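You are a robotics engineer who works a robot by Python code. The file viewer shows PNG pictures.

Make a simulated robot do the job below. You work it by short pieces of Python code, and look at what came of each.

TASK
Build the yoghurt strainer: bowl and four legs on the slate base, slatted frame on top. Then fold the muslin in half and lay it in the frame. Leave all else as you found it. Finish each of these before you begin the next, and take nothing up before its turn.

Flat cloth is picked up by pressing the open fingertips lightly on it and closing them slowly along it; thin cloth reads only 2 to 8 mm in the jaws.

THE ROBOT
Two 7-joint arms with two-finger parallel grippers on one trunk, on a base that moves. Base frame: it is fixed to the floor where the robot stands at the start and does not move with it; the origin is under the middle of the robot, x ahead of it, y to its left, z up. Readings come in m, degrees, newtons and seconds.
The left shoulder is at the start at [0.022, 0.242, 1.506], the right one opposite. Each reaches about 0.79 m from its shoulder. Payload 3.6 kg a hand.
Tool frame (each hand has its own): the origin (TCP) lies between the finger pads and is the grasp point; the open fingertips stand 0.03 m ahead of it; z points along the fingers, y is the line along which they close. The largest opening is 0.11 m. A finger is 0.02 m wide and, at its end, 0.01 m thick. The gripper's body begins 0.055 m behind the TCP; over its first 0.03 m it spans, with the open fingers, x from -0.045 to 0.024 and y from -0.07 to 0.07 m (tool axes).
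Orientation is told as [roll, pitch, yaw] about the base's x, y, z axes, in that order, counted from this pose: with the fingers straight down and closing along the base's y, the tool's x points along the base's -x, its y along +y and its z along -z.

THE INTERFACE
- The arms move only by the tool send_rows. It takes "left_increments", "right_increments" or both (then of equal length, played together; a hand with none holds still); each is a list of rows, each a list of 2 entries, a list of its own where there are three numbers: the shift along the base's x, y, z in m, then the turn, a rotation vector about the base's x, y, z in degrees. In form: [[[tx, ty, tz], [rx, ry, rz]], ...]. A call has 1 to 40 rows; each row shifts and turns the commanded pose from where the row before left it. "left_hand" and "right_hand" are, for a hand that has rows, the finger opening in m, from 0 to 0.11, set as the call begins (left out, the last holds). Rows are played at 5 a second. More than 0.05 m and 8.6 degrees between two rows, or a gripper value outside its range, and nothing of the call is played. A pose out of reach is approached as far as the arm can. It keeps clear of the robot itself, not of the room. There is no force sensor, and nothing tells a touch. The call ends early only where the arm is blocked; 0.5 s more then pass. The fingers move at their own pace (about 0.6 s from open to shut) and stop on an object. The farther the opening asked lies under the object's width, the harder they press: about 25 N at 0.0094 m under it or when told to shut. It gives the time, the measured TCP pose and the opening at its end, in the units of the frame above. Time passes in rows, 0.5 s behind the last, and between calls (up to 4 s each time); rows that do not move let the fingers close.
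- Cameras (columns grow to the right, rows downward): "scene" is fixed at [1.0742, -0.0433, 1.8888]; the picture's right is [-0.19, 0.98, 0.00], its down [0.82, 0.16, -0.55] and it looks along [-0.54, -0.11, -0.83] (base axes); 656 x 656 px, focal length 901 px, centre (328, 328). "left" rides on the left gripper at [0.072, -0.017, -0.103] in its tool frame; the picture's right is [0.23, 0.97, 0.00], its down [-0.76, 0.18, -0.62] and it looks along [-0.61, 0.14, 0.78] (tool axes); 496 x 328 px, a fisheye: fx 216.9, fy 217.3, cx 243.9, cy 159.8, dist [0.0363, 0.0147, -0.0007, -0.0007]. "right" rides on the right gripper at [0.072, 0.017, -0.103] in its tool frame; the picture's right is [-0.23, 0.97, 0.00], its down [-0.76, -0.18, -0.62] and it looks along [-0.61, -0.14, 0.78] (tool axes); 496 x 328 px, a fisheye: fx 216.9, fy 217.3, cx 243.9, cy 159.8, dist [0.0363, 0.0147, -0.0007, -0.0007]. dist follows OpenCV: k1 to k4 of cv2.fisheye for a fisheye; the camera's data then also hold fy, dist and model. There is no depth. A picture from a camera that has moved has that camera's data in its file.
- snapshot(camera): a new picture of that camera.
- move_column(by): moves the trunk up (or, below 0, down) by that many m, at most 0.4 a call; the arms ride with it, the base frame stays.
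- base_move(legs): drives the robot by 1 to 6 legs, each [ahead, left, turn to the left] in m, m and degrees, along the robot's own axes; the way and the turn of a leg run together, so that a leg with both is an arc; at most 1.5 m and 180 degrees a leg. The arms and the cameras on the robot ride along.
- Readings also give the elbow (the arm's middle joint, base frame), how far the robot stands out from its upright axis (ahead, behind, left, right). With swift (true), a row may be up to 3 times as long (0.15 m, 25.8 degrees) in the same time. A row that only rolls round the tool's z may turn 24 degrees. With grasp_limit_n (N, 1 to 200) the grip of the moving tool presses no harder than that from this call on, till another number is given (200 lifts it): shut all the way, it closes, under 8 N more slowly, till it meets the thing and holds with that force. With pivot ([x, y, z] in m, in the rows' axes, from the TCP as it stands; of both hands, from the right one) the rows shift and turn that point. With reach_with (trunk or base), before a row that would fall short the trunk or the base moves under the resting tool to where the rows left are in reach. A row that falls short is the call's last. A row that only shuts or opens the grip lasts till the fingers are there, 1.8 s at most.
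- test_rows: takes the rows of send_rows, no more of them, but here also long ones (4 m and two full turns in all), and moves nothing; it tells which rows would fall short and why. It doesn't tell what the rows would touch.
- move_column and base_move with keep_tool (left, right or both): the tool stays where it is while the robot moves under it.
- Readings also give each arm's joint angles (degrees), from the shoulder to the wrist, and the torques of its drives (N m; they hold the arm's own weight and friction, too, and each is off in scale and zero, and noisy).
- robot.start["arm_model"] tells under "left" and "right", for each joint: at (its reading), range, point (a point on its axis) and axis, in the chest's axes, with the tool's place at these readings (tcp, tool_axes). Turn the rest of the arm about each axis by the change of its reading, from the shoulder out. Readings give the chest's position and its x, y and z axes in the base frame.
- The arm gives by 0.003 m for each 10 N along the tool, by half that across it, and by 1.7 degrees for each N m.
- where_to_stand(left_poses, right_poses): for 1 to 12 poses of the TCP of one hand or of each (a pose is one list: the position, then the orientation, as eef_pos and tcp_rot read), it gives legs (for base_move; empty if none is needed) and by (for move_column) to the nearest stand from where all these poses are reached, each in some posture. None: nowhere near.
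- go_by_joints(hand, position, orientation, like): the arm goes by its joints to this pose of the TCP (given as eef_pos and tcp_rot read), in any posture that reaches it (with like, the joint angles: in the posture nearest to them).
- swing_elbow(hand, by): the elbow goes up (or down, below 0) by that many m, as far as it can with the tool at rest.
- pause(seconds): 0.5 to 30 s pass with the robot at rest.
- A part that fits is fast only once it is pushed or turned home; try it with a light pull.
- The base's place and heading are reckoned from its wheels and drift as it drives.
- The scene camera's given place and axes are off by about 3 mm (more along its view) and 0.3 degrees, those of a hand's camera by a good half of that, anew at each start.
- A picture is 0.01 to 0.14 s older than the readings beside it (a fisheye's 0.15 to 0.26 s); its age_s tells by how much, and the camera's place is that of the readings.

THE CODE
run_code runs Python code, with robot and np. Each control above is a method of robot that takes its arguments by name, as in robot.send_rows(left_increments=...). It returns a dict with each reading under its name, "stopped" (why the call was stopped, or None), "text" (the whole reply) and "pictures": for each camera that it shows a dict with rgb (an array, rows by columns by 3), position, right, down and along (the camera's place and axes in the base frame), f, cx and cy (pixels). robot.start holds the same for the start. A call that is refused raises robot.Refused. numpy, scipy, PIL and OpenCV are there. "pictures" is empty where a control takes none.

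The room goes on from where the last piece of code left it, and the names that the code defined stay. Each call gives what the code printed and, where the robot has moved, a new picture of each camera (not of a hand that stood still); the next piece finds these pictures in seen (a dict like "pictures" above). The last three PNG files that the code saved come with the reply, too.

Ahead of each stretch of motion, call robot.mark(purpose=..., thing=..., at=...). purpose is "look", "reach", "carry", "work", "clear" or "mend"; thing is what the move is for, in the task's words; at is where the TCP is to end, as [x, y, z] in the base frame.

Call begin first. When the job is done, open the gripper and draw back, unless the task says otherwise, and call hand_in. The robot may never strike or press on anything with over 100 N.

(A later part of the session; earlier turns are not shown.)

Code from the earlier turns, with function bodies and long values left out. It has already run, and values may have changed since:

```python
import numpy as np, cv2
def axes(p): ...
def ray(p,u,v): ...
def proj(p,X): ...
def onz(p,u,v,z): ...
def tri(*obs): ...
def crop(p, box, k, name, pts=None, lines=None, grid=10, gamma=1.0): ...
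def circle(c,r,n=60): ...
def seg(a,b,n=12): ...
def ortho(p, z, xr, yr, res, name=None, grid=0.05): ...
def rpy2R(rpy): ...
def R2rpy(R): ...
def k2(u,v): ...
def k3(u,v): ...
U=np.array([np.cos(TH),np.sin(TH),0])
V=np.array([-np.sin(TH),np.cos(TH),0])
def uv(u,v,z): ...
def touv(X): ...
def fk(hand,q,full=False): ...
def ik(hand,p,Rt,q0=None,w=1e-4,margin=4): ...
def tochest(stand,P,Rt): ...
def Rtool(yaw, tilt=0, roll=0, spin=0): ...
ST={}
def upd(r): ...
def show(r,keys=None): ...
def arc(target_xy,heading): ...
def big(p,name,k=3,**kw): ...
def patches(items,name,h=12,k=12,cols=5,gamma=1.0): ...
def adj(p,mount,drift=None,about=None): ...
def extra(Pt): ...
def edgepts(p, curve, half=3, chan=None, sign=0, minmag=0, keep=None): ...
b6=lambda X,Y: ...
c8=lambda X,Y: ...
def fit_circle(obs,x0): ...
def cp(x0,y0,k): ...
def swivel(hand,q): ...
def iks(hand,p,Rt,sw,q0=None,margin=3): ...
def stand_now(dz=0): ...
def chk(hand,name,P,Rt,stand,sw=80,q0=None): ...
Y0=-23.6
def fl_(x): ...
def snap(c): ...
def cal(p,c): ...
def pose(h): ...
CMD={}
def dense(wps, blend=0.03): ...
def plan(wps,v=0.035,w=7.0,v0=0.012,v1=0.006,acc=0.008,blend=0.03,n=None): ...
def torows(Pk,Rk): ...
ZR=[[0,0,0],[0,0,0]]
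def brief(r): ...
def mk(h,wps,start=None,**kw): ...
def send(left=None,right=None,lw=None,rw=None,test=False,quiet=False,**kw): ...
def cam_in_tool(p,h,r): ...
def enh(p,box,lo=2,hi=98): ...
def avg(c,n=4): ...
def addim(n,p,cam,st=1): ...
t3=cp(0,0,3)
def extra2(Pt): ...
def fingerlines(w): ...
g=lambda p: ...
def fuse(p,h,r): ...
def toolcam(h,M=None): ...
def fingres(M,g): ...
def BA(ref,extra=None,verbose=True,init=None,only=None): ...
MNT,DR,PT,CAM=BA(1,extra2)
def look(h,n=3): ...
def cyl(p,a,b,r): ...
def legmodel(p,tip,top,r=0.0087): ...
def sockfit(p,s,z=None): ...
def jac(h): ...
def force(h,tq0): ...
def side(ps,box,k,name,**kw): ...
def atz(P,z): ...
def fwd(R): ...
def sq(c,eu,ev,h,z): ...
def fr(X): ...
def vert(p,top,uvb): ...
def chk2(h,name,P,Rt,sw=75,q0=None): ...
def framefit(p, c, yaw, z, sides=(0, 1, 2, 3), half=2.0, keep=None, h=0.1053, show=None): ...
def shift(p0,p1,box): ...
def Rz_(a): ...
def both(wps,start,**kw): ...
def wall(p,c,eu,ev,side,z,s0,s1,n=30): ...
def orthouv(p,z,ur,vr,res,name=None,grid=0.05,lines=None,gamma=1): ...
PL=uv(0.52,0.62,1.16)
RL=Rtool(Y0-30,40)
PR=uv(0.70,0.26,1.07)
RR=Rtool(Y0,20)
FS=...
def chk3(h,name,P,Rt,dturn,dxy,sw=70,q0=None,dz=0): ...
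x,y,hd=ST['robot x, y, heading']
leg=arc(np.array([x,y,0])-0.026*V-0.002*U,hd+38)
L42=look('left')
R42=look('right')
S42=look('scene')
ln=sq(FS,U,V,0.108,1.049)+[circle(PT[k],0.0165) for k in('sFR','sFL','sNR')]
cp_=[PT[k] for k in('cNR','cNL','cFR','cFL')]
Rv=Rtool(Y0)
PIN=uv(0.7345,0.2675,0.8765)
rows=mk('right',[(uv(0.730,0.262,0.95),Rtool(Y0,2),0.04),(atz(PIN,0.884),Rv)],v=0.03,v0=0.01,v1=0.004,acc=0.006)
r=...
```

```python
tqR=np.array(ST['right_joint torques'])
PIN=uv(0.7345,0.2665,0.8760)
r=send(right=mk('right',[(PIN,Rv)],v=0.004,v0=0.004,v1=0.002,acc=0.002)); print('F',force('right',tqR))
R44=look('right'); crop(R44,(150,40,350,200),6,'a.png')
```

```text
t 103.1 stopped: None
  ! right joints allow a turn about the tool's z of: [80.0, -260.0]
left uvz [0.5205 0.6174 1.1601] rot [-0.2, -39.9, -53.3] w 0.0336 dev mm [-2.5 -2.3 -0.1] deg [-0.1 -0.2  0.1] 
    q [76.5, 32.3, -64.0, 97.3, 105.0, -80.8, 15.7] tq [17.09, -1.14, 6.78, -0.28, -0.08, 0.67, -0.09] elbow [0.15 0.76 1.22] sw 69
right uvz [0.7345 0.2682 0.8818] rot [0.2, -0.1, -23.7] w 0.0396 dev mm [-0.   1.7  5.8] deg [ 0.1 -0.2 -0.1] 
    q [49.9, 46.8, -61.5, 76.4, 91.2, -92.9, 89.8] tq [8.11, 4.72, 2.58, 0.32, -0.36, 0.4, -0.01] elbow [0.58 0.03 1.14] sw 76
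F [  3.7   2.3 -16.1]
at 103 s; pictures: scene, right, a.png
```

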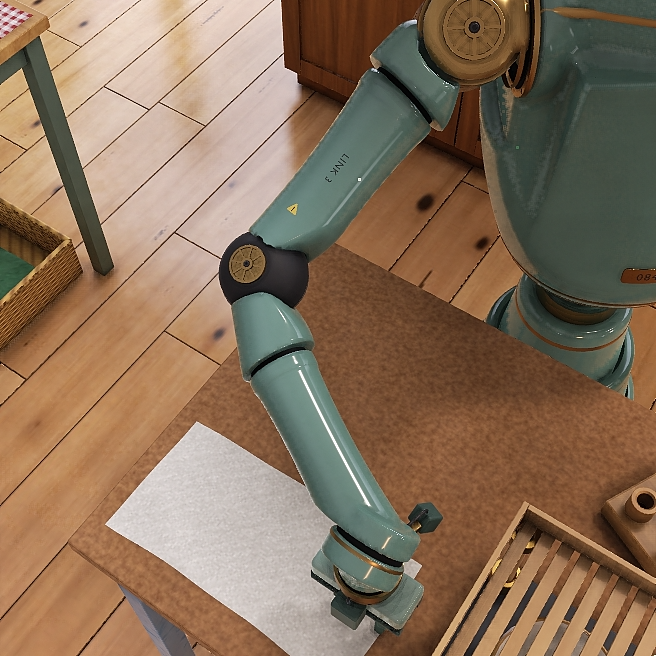

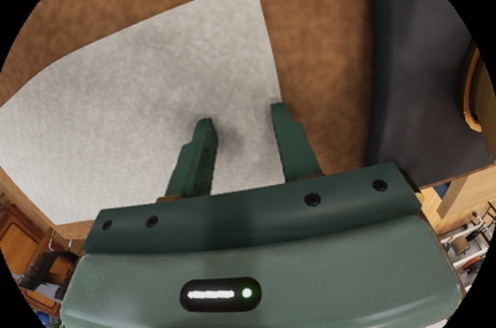

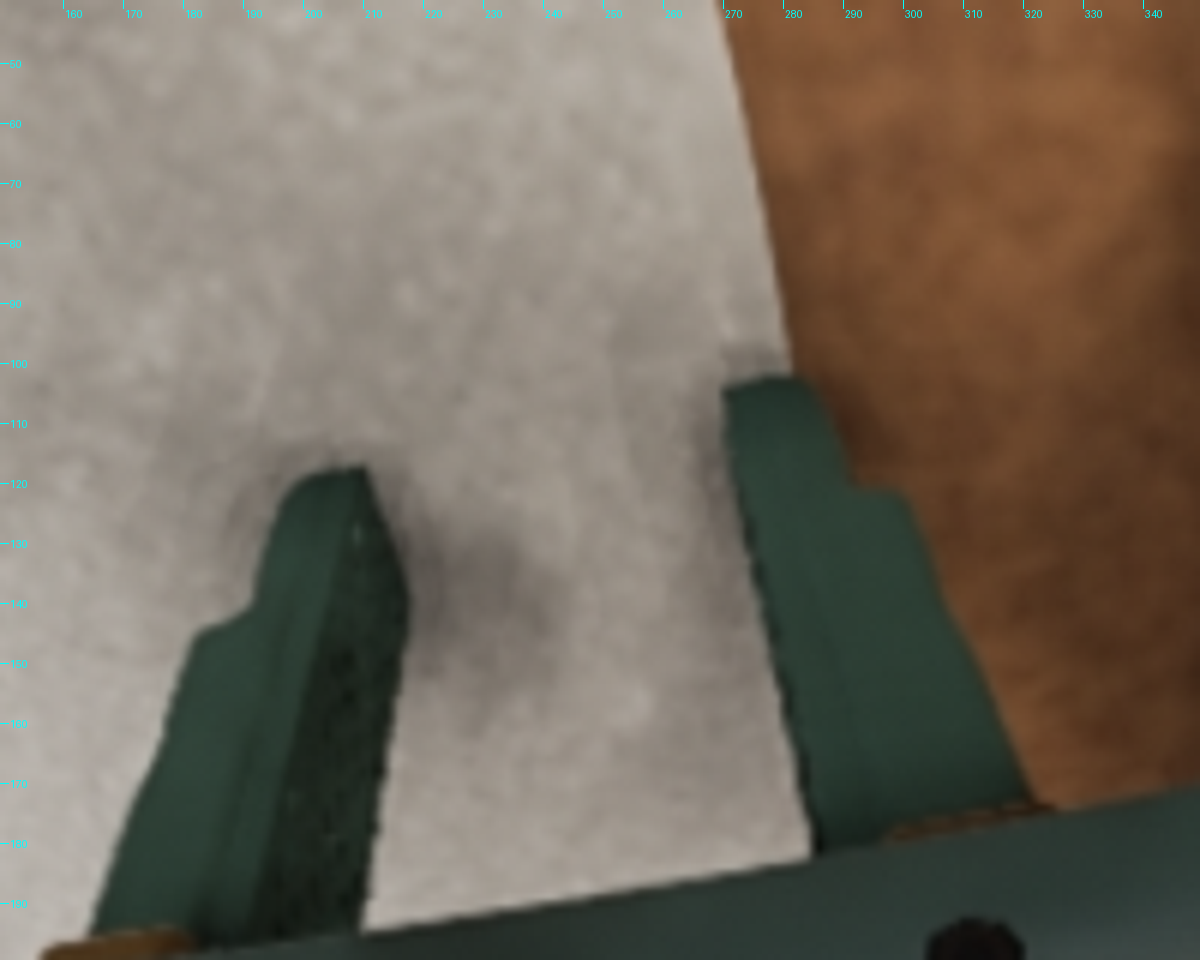

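```python
S44=look('scene'); print('frame shift',shift(S42,S44,(505,500,570,545)))
PIN=uv(0.7345,0.2672,0.8802)
r=send(right=[[fl_(PIN-CMD['right'][0]),[0,0,0]]]); print('F',force('right',tqR))
robot.mark(purpose='work',thing='muslin',at=fl_(PIN))
r=send(right=[ZR]*6,rw=0.0,grasp_limit_n=7.5); print('F',force('right',tqR))
R45=look('right'); S45=look('scene'); L45=look('left')
big(R45,'a.png'); crop(S45,(90,400,460,656),4,'b.png',grid=20,gamma=1.5); crop(enh(L45,(85,30,190,90)),(70,20,200,100),8,'c.png')
```

```text
frame shift (array([-0.0219,  0.0234], dtype=float32), 0.999)
t 103.7 stopped: None
  ! right joints allow a turn about the tool's z of: [80.0, -260.0]
left uvz [0.5223 0.6184 1.1604] rot [-0.2, -39.8, -53.3] w 0.0336 dev mm [-0.6 -1.3  0.2] deg [-0.  -0.1  0.1] 
    q [76.5, 32.3, -64.0, 97.3, 105.1, -80.8, 15.8] tq [17.89, -1.03, 6.87, -0.06, -0.02, 0.59, -0.07] elbow [0.15 0.76 1.23] sw 69
right uvz [0.7346 0.2683 0.8819] rot [0.1, 0.0, -23.6] w 0.0395 dev mm [0.1 1.1 1.7] deg [ 0.1 -0.  -0. ] 
    q [50.0, 47.0, -61.6, 76.9, 91.4, -93.2, 90.3] tq [11.64, 5.69, 5.09, 2.82, -0.27, 0.53, 0.0] elbow [0.58 0.04 1.14] sw 76
F [ 2.4  2.3 -6.1]
t 107.6 stopped: None
  ! right joints allow a turn about the tool's z of: [80.0, -260.0]
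left uvz [0.5221 0.6186 1.1607] rot [-0.2, -39.9, -53.4] w 0.0336 dev mm [-0.8 -1.1  0.5] deg [-0.1 -0.2 -0. ] 
    q [76.5, 32.3, -64.0, 97.3, 105.1, -80.8, 15.8] tq [17.4, -1.07, 6.73, -0.34, -0.06, 0.63, -0.11] elbow [0.15 0.76 1.23] sw 69
right uvz [0.7347 0.2686 0.8819] rot [0.0, 0.0, -23.6] w 0.0021 dev mm [0.2 1.4 1.7] deg [ 0.  0. -0.] 
    q [50.0, 46.9, -61.5, 76.8, 91.3, -93.2, 90.2] tq [11.71, 6.04, 4.94, 2.9, -0.11, 0.45, 0.02] elbow [0.58 0.04 1.14] sw 76
F [ 1.3  1.5 -4.8]
at 108 s; pictures: scene, right, a.png, b.png, c.png
```

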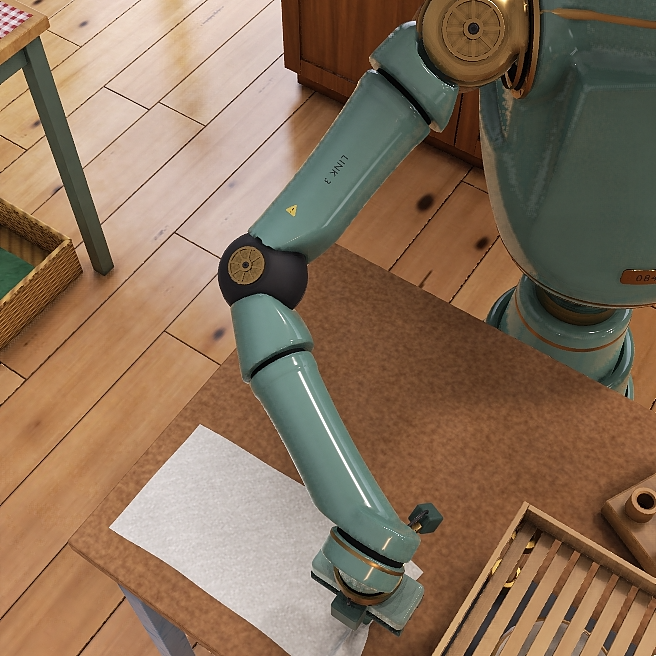

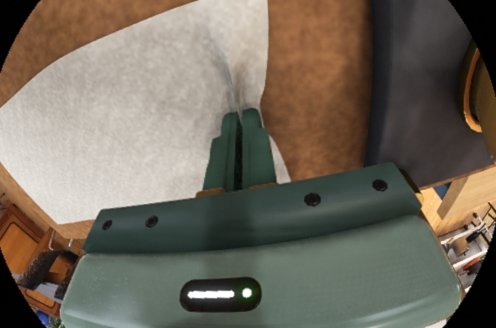

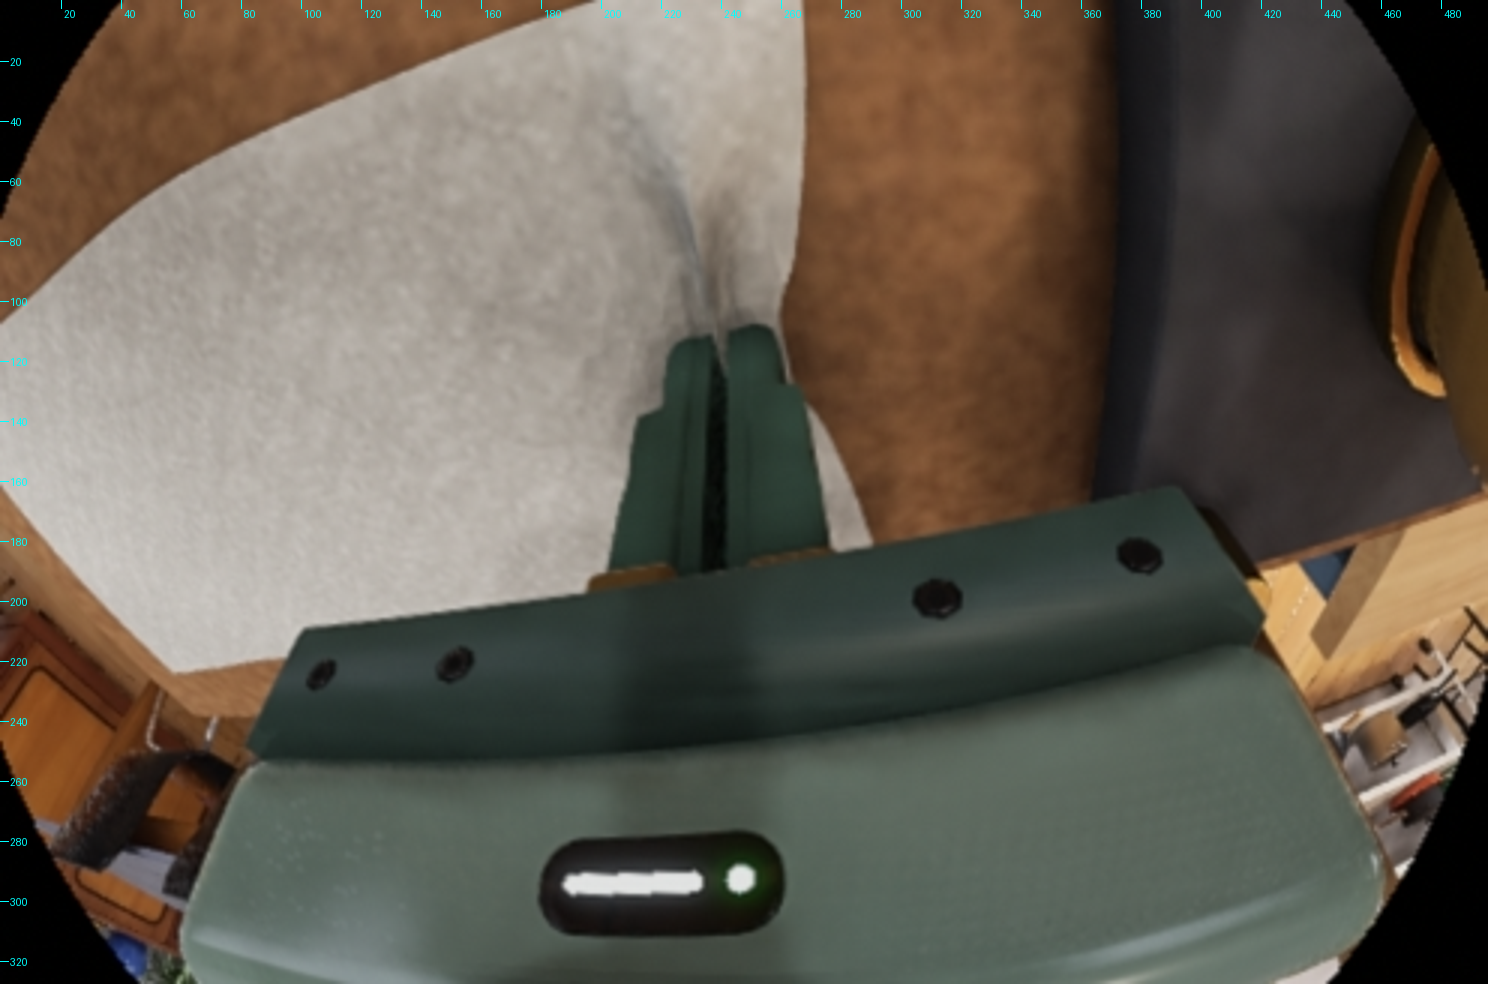

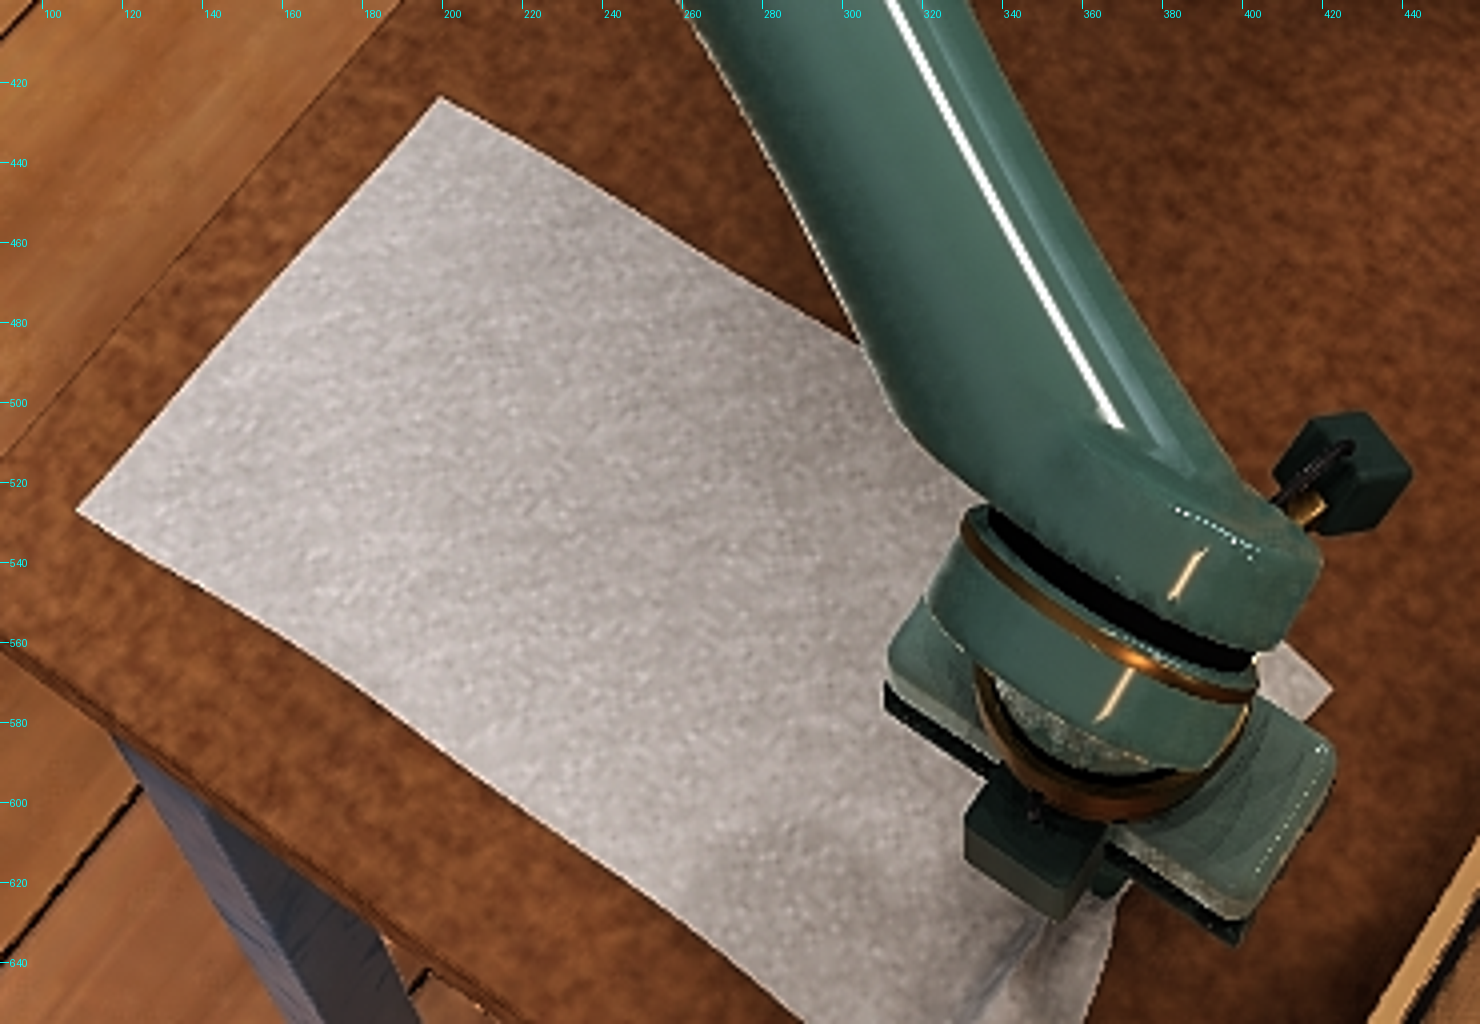

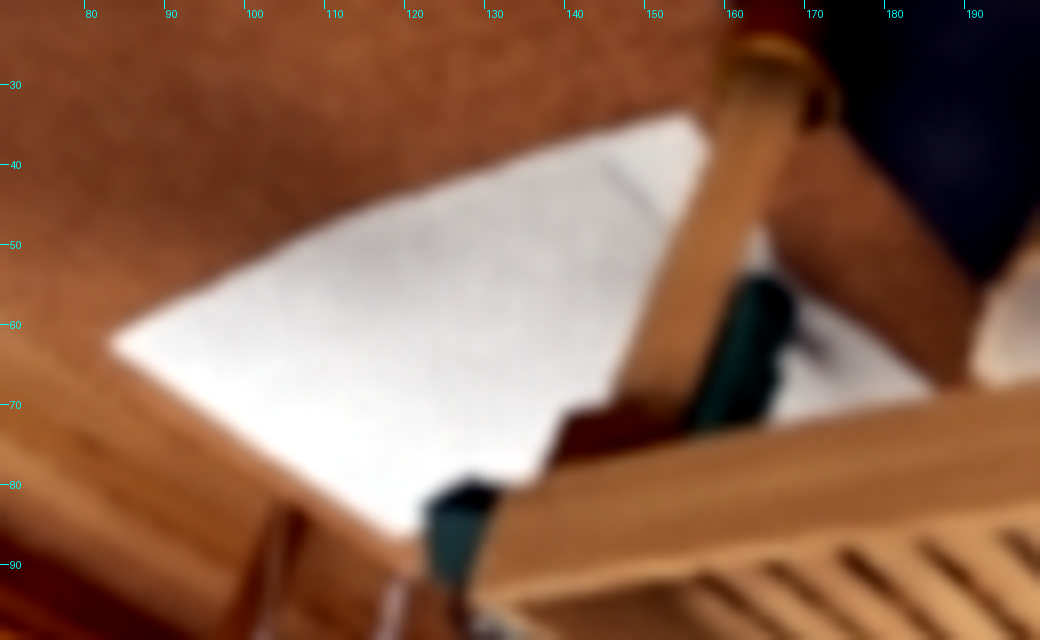

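```python
print(ST['time_s'],touv(ST['right_eef_pos']),ST['right_width'])
S45=look('scene')
print('right corners',touv(onz(S45,*cp(90,400,4)(440,96),0.850)),touv(onz(S45,*cp(90,400,4)(75,511),0.850)))
ZC=0.852; TIP=0.0296
def tipw(u,v,h,roll,yaw=Y0,tilt=0):
    R=Rtool(yaw,tilt,roll); return (uv(u,v,ZC+h)-R[:,2]*TIP,R)
wps=[(*tipw(0.7345,0.262,0.015,0),0.01),(*tipw(0.7345,0.21,0.075,4),0.04),tipw(0.7345,0.135,0.128,14)]
rows=mk('right',wps,v=0.018,v0=0.004,v1=0.006,acc=0.003); print(len(rows))
if send(right=rows,test=True):
    robot.mark(purpose='work',thing='muslin',at=fl_(tipw(0.7345,-0.01,0.015,45)[0]))
    r=send(right=rows,grasp_limit_n=15)
    R46=look('right'); S46=look('scene'); L46=look('left')
    big(R46,'a.png'); crop(S46,(90,400,460,656),4,'b.png',grid=20,gamma=1.3); crop(L46,(60,20,200,130),8,'c.png',gamma=1.3)
```

```text
107.6 [0.7347 0.2686 0.8819] 0.0021
right corners [ 0.6513 -0.0384  0.85  ] [ 0.8226 -0.0411  0.85  ]
14
every row is in reach
t 110.8 stopped: None
  ! right joints allow a turn about the tool's z of: [100.0, -240.0]
left uvz [0.5224 0.6185 1.1606] rot [-0.2, -39.7, -53.2] w 0.0336 dev mm [-0.6 -1.2  0.4] deg [ 0.  -0.1  0.2] 
    q [76.5, 32.3, -64.0, 97.3, 105.1, -80.8, 15.8] tq [17.6, -1.02, 6.74, -0.18, -0.1, 0.61, -0.07] elbow [0.15 0.76 1.23] sw 69
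right uvz [0.7336 0.1279 1.0091] rot [14.0, 0.1, -23.7] w 0.0021 dev mm [-0.9  0.   0.4] deg [ 0.   0.1 -0.1] 
    q [41.4, 83.5, -51.2, 99.5, 114.3, -78.9, 71.4] tq [7.94, 11.83, 6.75, 0.61, 0.05, 0.3, 0.05] elbow [ 0.54 -0.12  1.26] sw 93
at 112 s; pictures: scene, right, a.png, b.png, c.png
```

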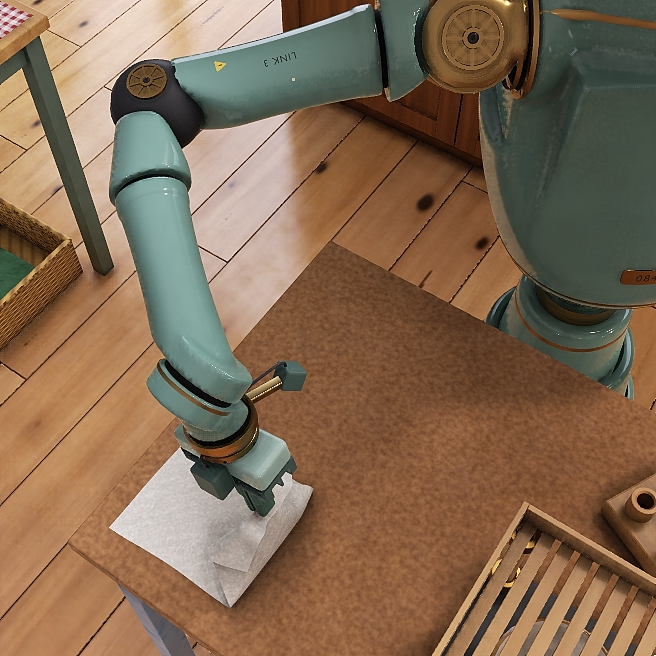

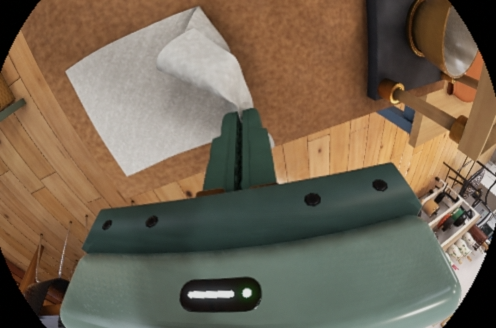

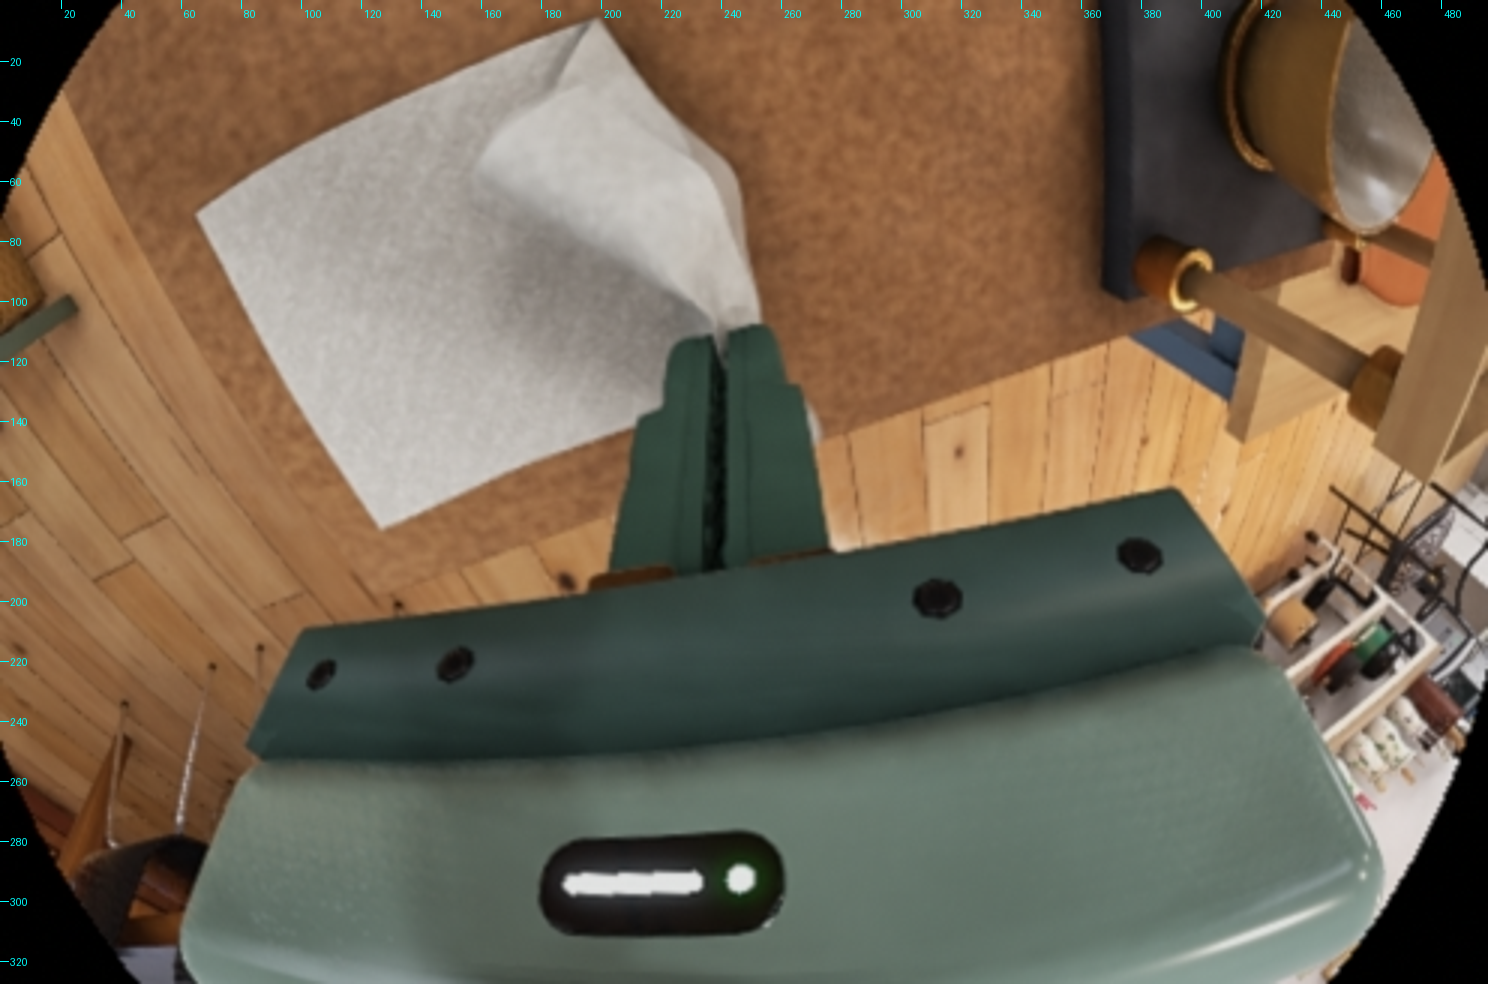

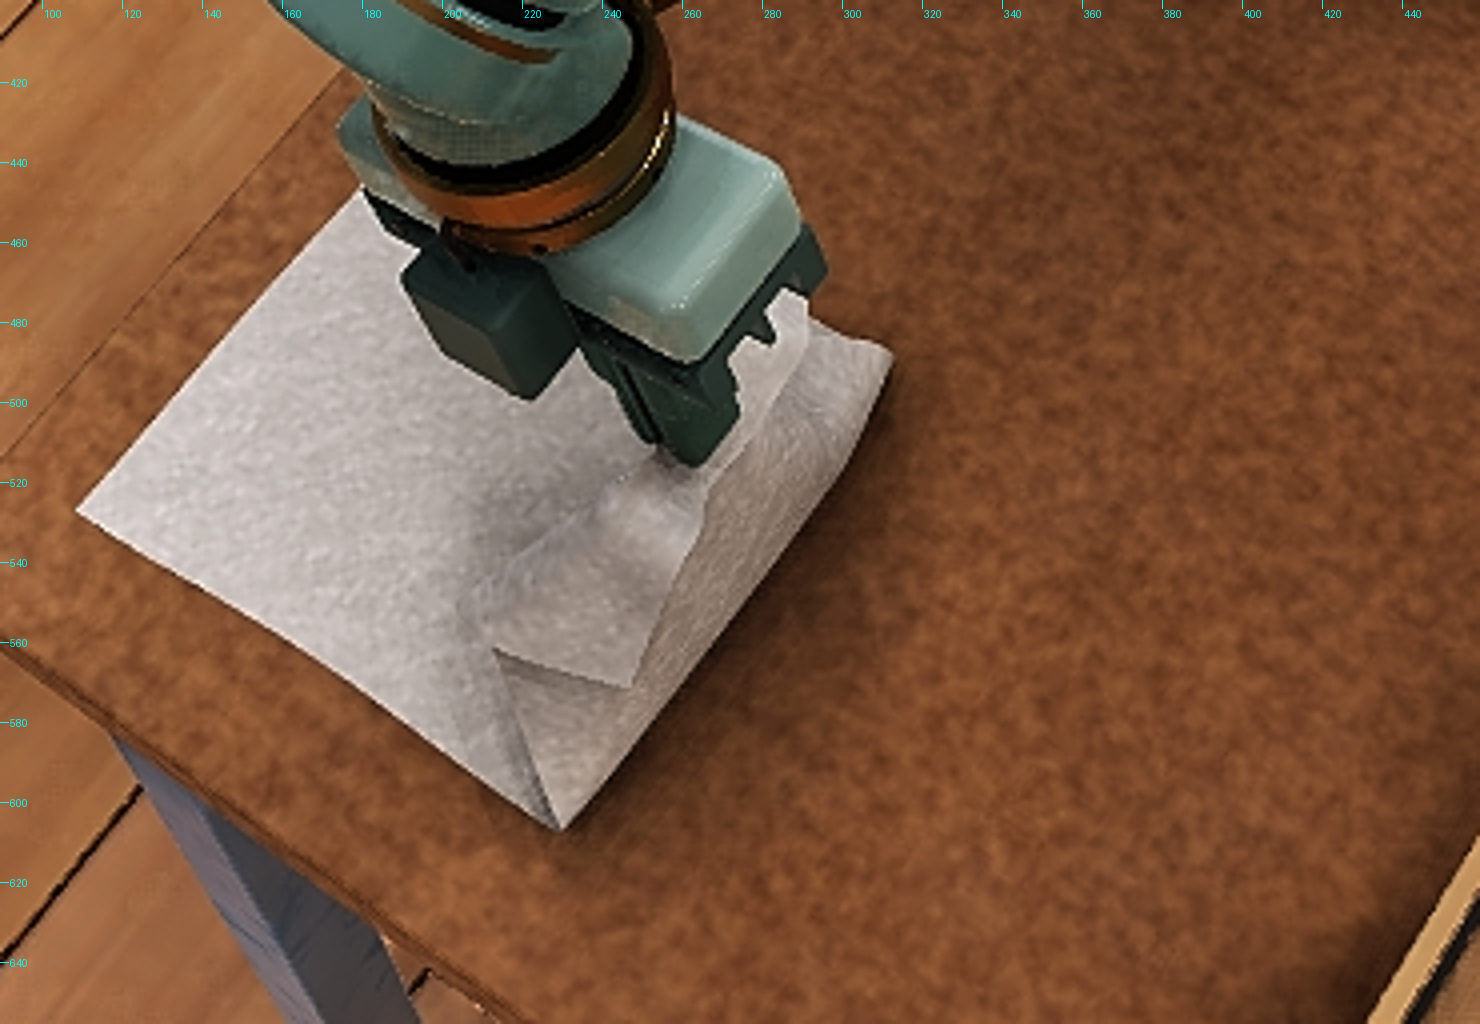

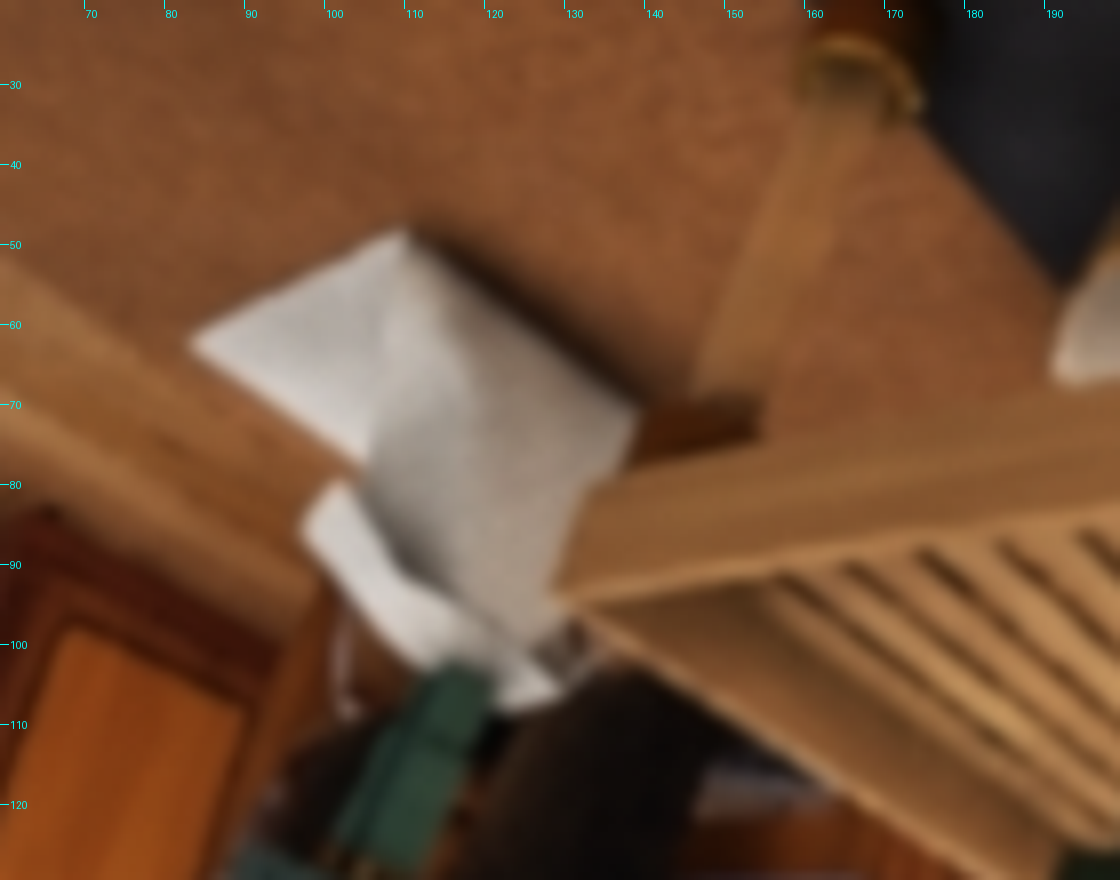

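```python
sb=cp(90,400,4); lc=cp(60,20,8)
print('far corner',[touv(x) if i==0 else x for i,x in enumerate(tri((S46,*sb(632,686)),(L46,*lc(560,690))))])
print('near corner',[touv(x) if i==0 else x for i,x in enumerate(tri((R46,*t3(590,82)),(L46,*lc(338,480))))])
print('near ridge end',[touv(x) if i==0 else x for i,x in enumerate(tri((R46,*t3(476,170)),(L46,*lc(300,530))))])
print('near fold end',[touv(x) if i==0 else x for i,x in enumerate(tri((R46,*t3(597,17)),(S46,*sb(893,352)),(L46,*lc(403,228))))])
print('far fold end',[touv(x) if i==0 else x for i,x in enumerate(tri((S46,*sb(560,830)),(L46,*lc(640,410))))])
wps=[(*tipw(0.7350,0.06,0.105,34),0.05),tipw(0.7355,0.010,0.05,50)]
rows=mk('right',wps,v=0.018,w=5,v0=0.006,v1=0.004,acc=0.003); print(len(rows))
ex=mk('right',[tipw(0.7355,-0.01,0.012,52)],start=wps[-1])
if send(right=rows+ex,test=True):
    r=send(right=rows)
    R47=look('right'); S47=look('scene'); L47=look('left')
    crop(R47,(100,0,400,200),5,'a.png'); crop(S47,(70,380,340,630),5,'b.png',grid=20,gamma=1.3); crop(L47,(60,30,160,120),10,'c.png',gamma=1.3)
```

```text
far corner [array([0.7855, 0.149 , 0.9635]), [0.0147, 0.0147]]
near corner [array([0.666 , 0.1257, 0.9395]), [0.0001, 0.0001]]
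near ridge end [array([0.676 , 0.0929, 0.948 ]), [0.0009, 0.0009]]
near fold end [array([0.6438, 0.1361, 0.8532]), [0.0021, 0.0024, 0.001]]
far fold end [array([0.7992, 0.1193, 0.826 ]), [0.017, 0.017]]
13
every row is in reach
t 116.1 stopped: None
  ! right joints allow a turn about the tool's z of: [170.0, -220.0]
left uvz [0.5226 0.6185 1.1605] rot [-0.2, -39.7, -53.2] w 0.0336 dev mm [-0.4 -1.1  0.3] deg [ 0.  -0.1  0.2] 
    q [76.5, 32.3, -64.0, 97.3, 105.1, -80.8, 15.7] tq [17.53, -1.35, 6.75, -0.29, -0.05, 0.63, -0.12] elbow [0.15 0.76 1.23] sw 69
right uvz [ 0.7351 -0.0115  0.9219] rot [49.6, -0.2, -23.5] w 0.0022 dev mm [-0.4  1.2  0.9] deg [-0.4 -0.   0.1] 
    q [-7.9, 51.5, 27.4, 59.1, 134.5, -105.2, 23.0] tq [3.22, 17.02, 4.81, 5.05, 0.42, 0.63, 0.0] elbow [ 0.46 -0.11  1.11] sw 56
at 116 s; pictures: scene, right, a.png, b.png, c.png
```

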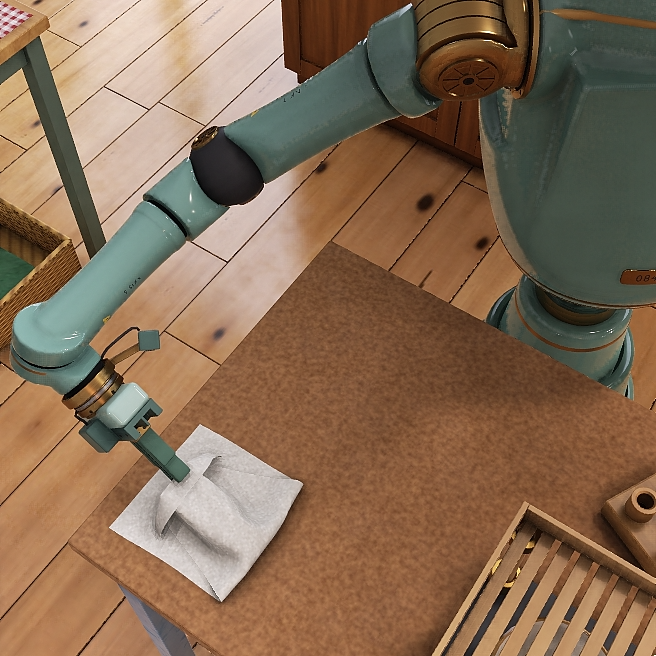

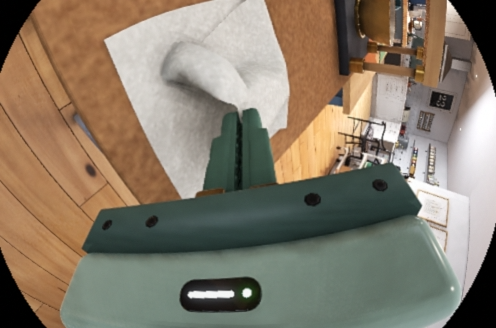

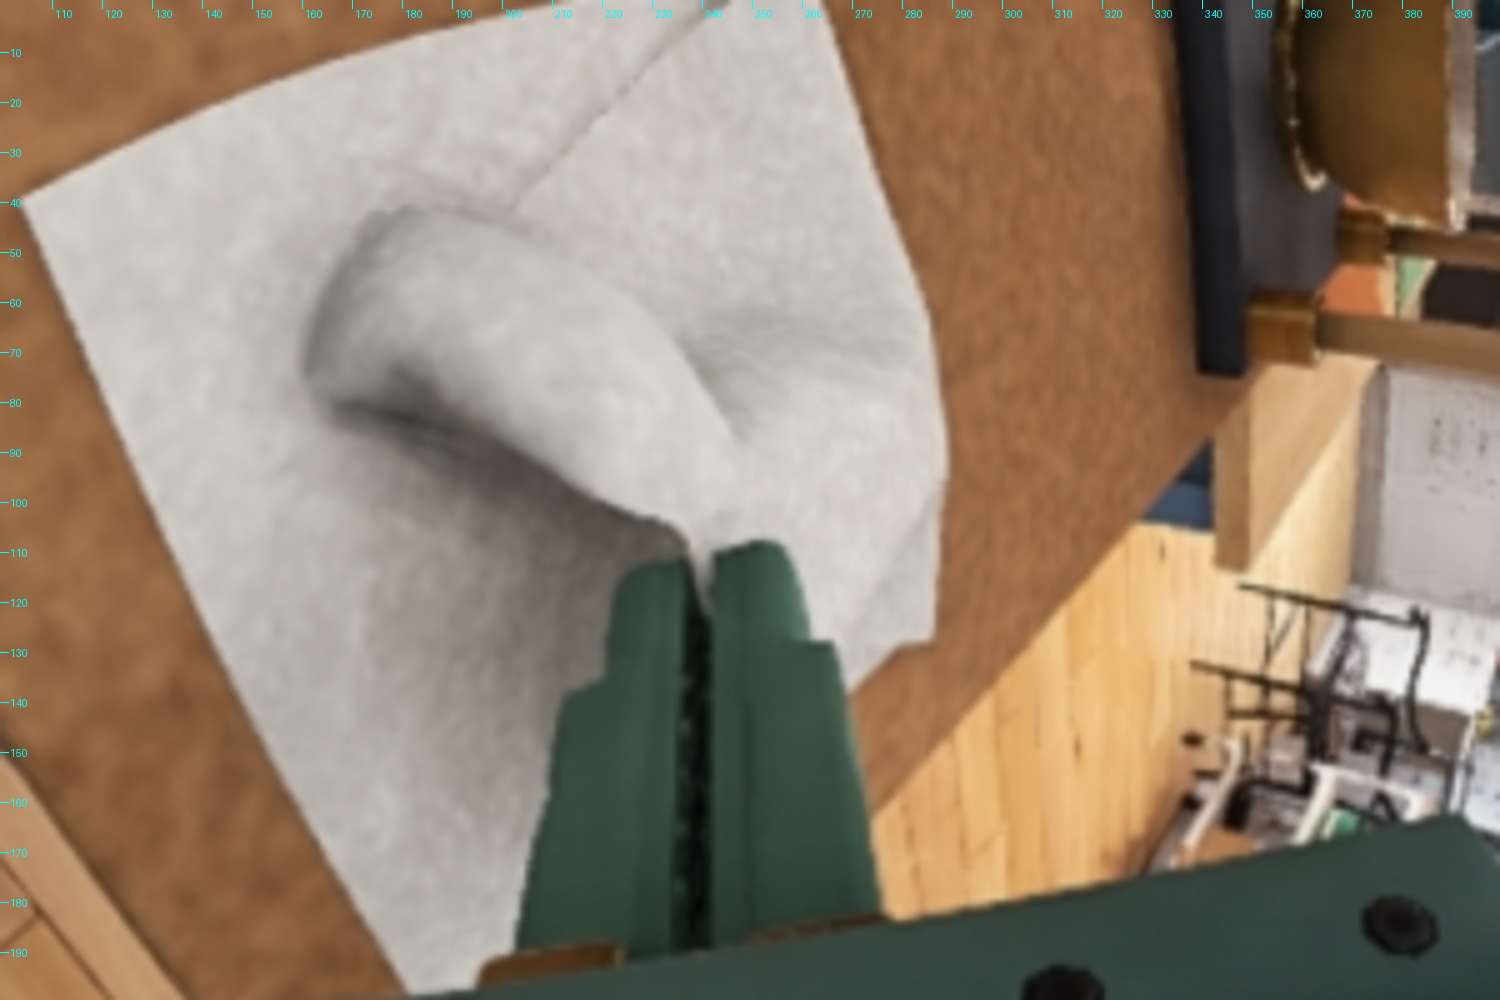

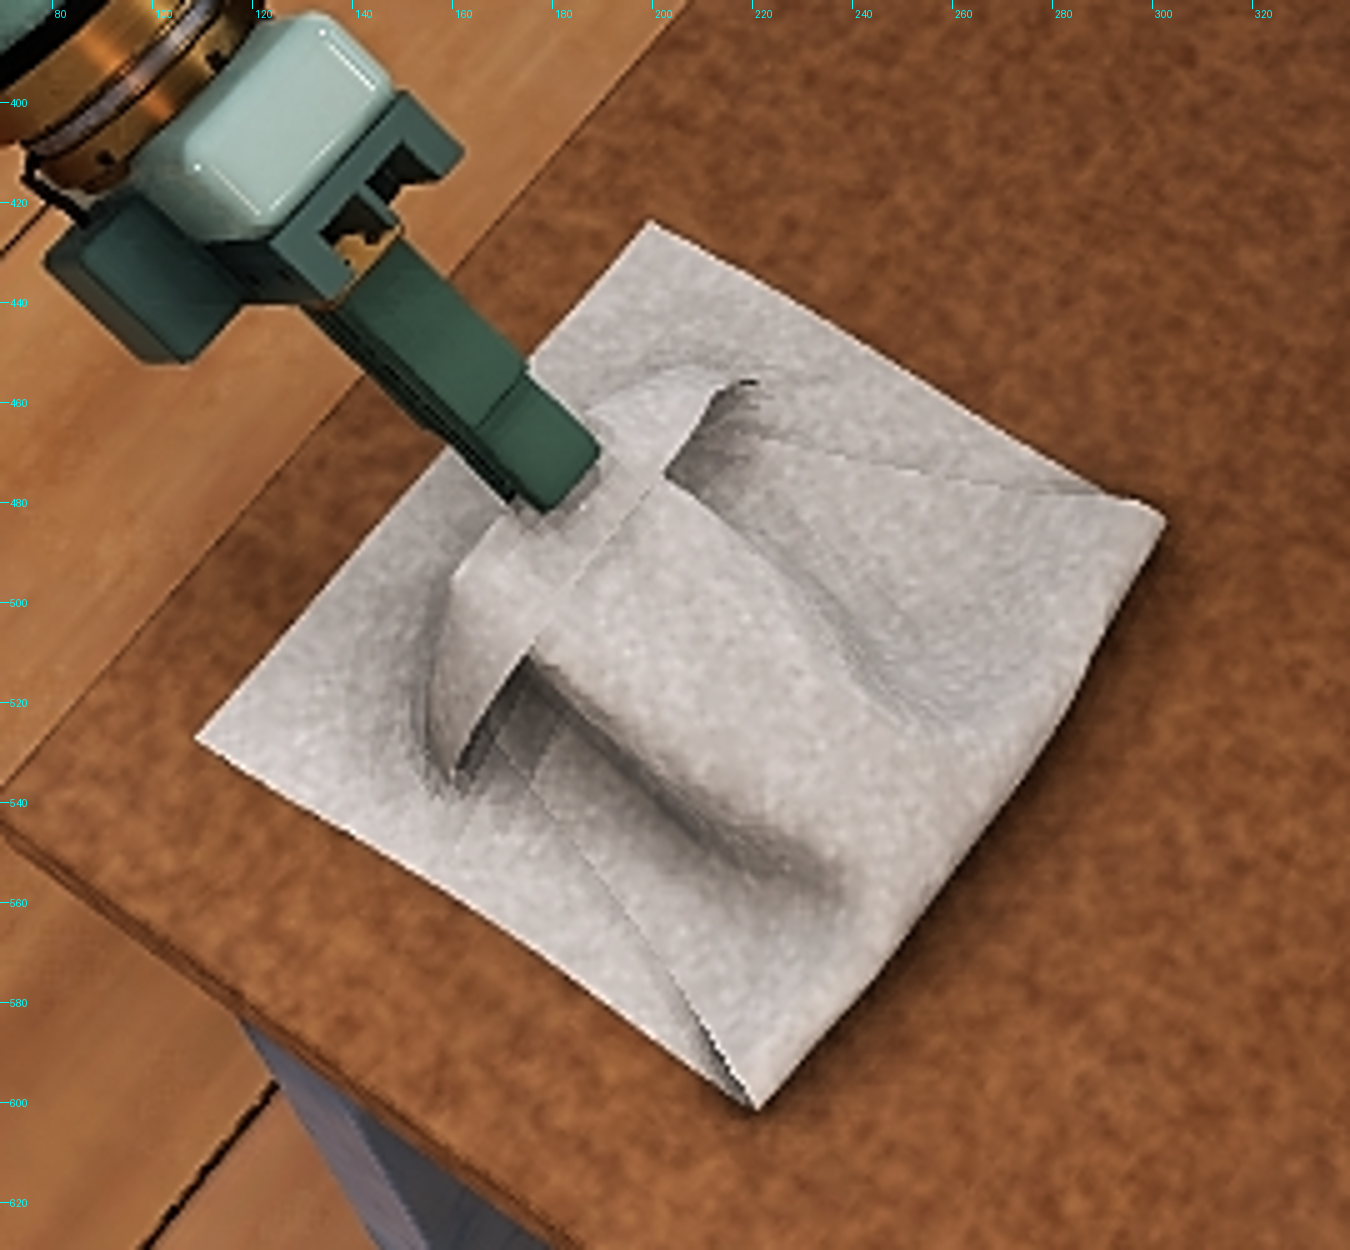

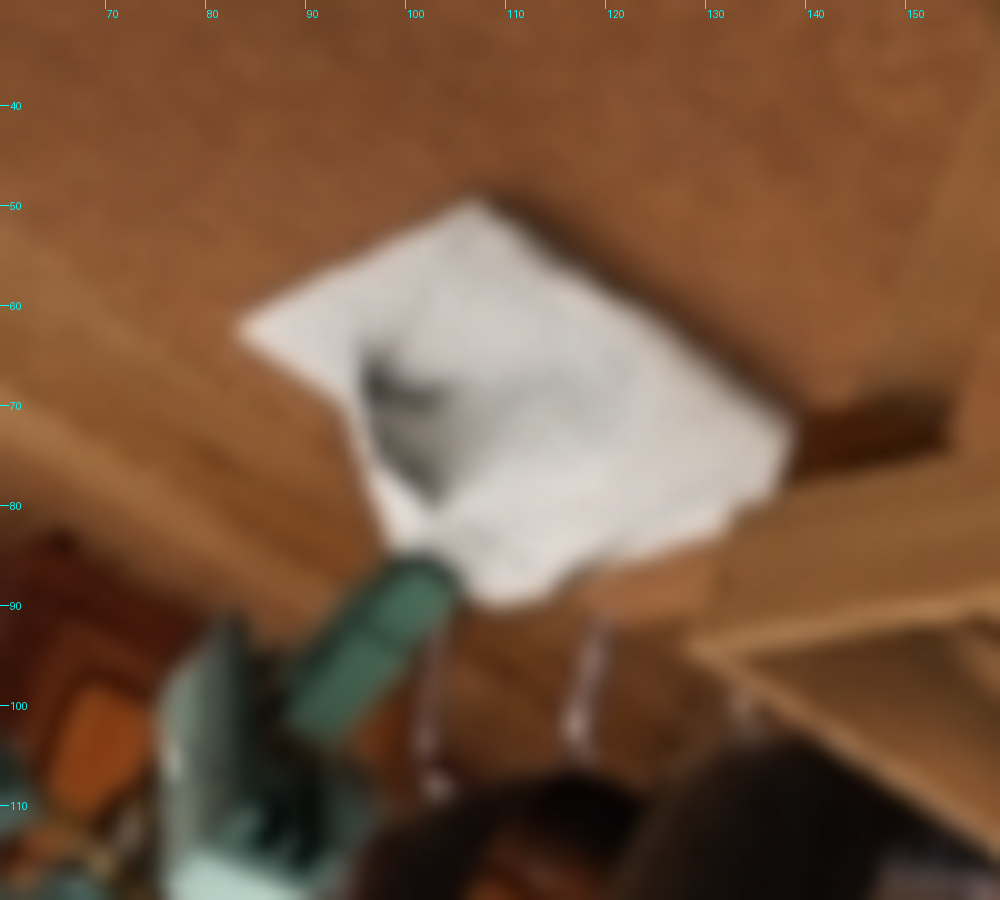

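```python
wps=[(*tipw(0.7358,0.000,0.032,51),0.02),tipw(0.7360,-0.008,0.014,52)]
rows=mk('right',wps,v=0.009,w=5,v0=0.005,v1=0.004,acc=0.003); print(len(rows))
if send(right=rows,test=True):
    r=send(right=rows)
    R48=look('right'); S48=look('scene'); L48=look('left')
    crop(R48,(100,0,400,200),5,'a.png'); orthouv(S48,0.852,(0.62,0.86),(-0.09,0.17),0.00022,'b.png',grid=0.02,gamma=1.6); crop(L48,(60,30,160,120),8,'c.png',gamma=1.3)
```

```text
6
every row is in reach
t 117.7 stopped: None
  ! right joints allow a turn about the tool's z of: [170.0, -190.0]
left uvz [0.5223 0.6186 1.1606] rot [-0.2, -39.7, -53.2] w 0.0336 dev mm [-0.6 -1.1  0.4] deg [ 0.  -0.1  0.2] 
    q [76.5, 32.3, -64.0, 97.3, 105.1, -80.8, 15.7] tq [17.45, -1.25, 6.9, -0.26, -0.04, 0.64, -0.13] elbow [0.15 0.76 1.23] sw 69
right uvz [ 0.7347 -0.029   0.886 ] rot [52.0, 0.1, -23.4] w 0.0022 dev mm [-1.3  2.3  1.8] deg [0.  0.1 0.2] 
    q [1.9, 50.8, 23.3, 41.4, 134.5, -110.3, 13.6] tq [4.32, 18.45, 3.32, 4.31, 0.36, 0.41, -0.02] elbow [ 0.48 -0.09  1.11] sw 53
at 118 s; pictures: scene, right, a.png, b.png, c.png
```

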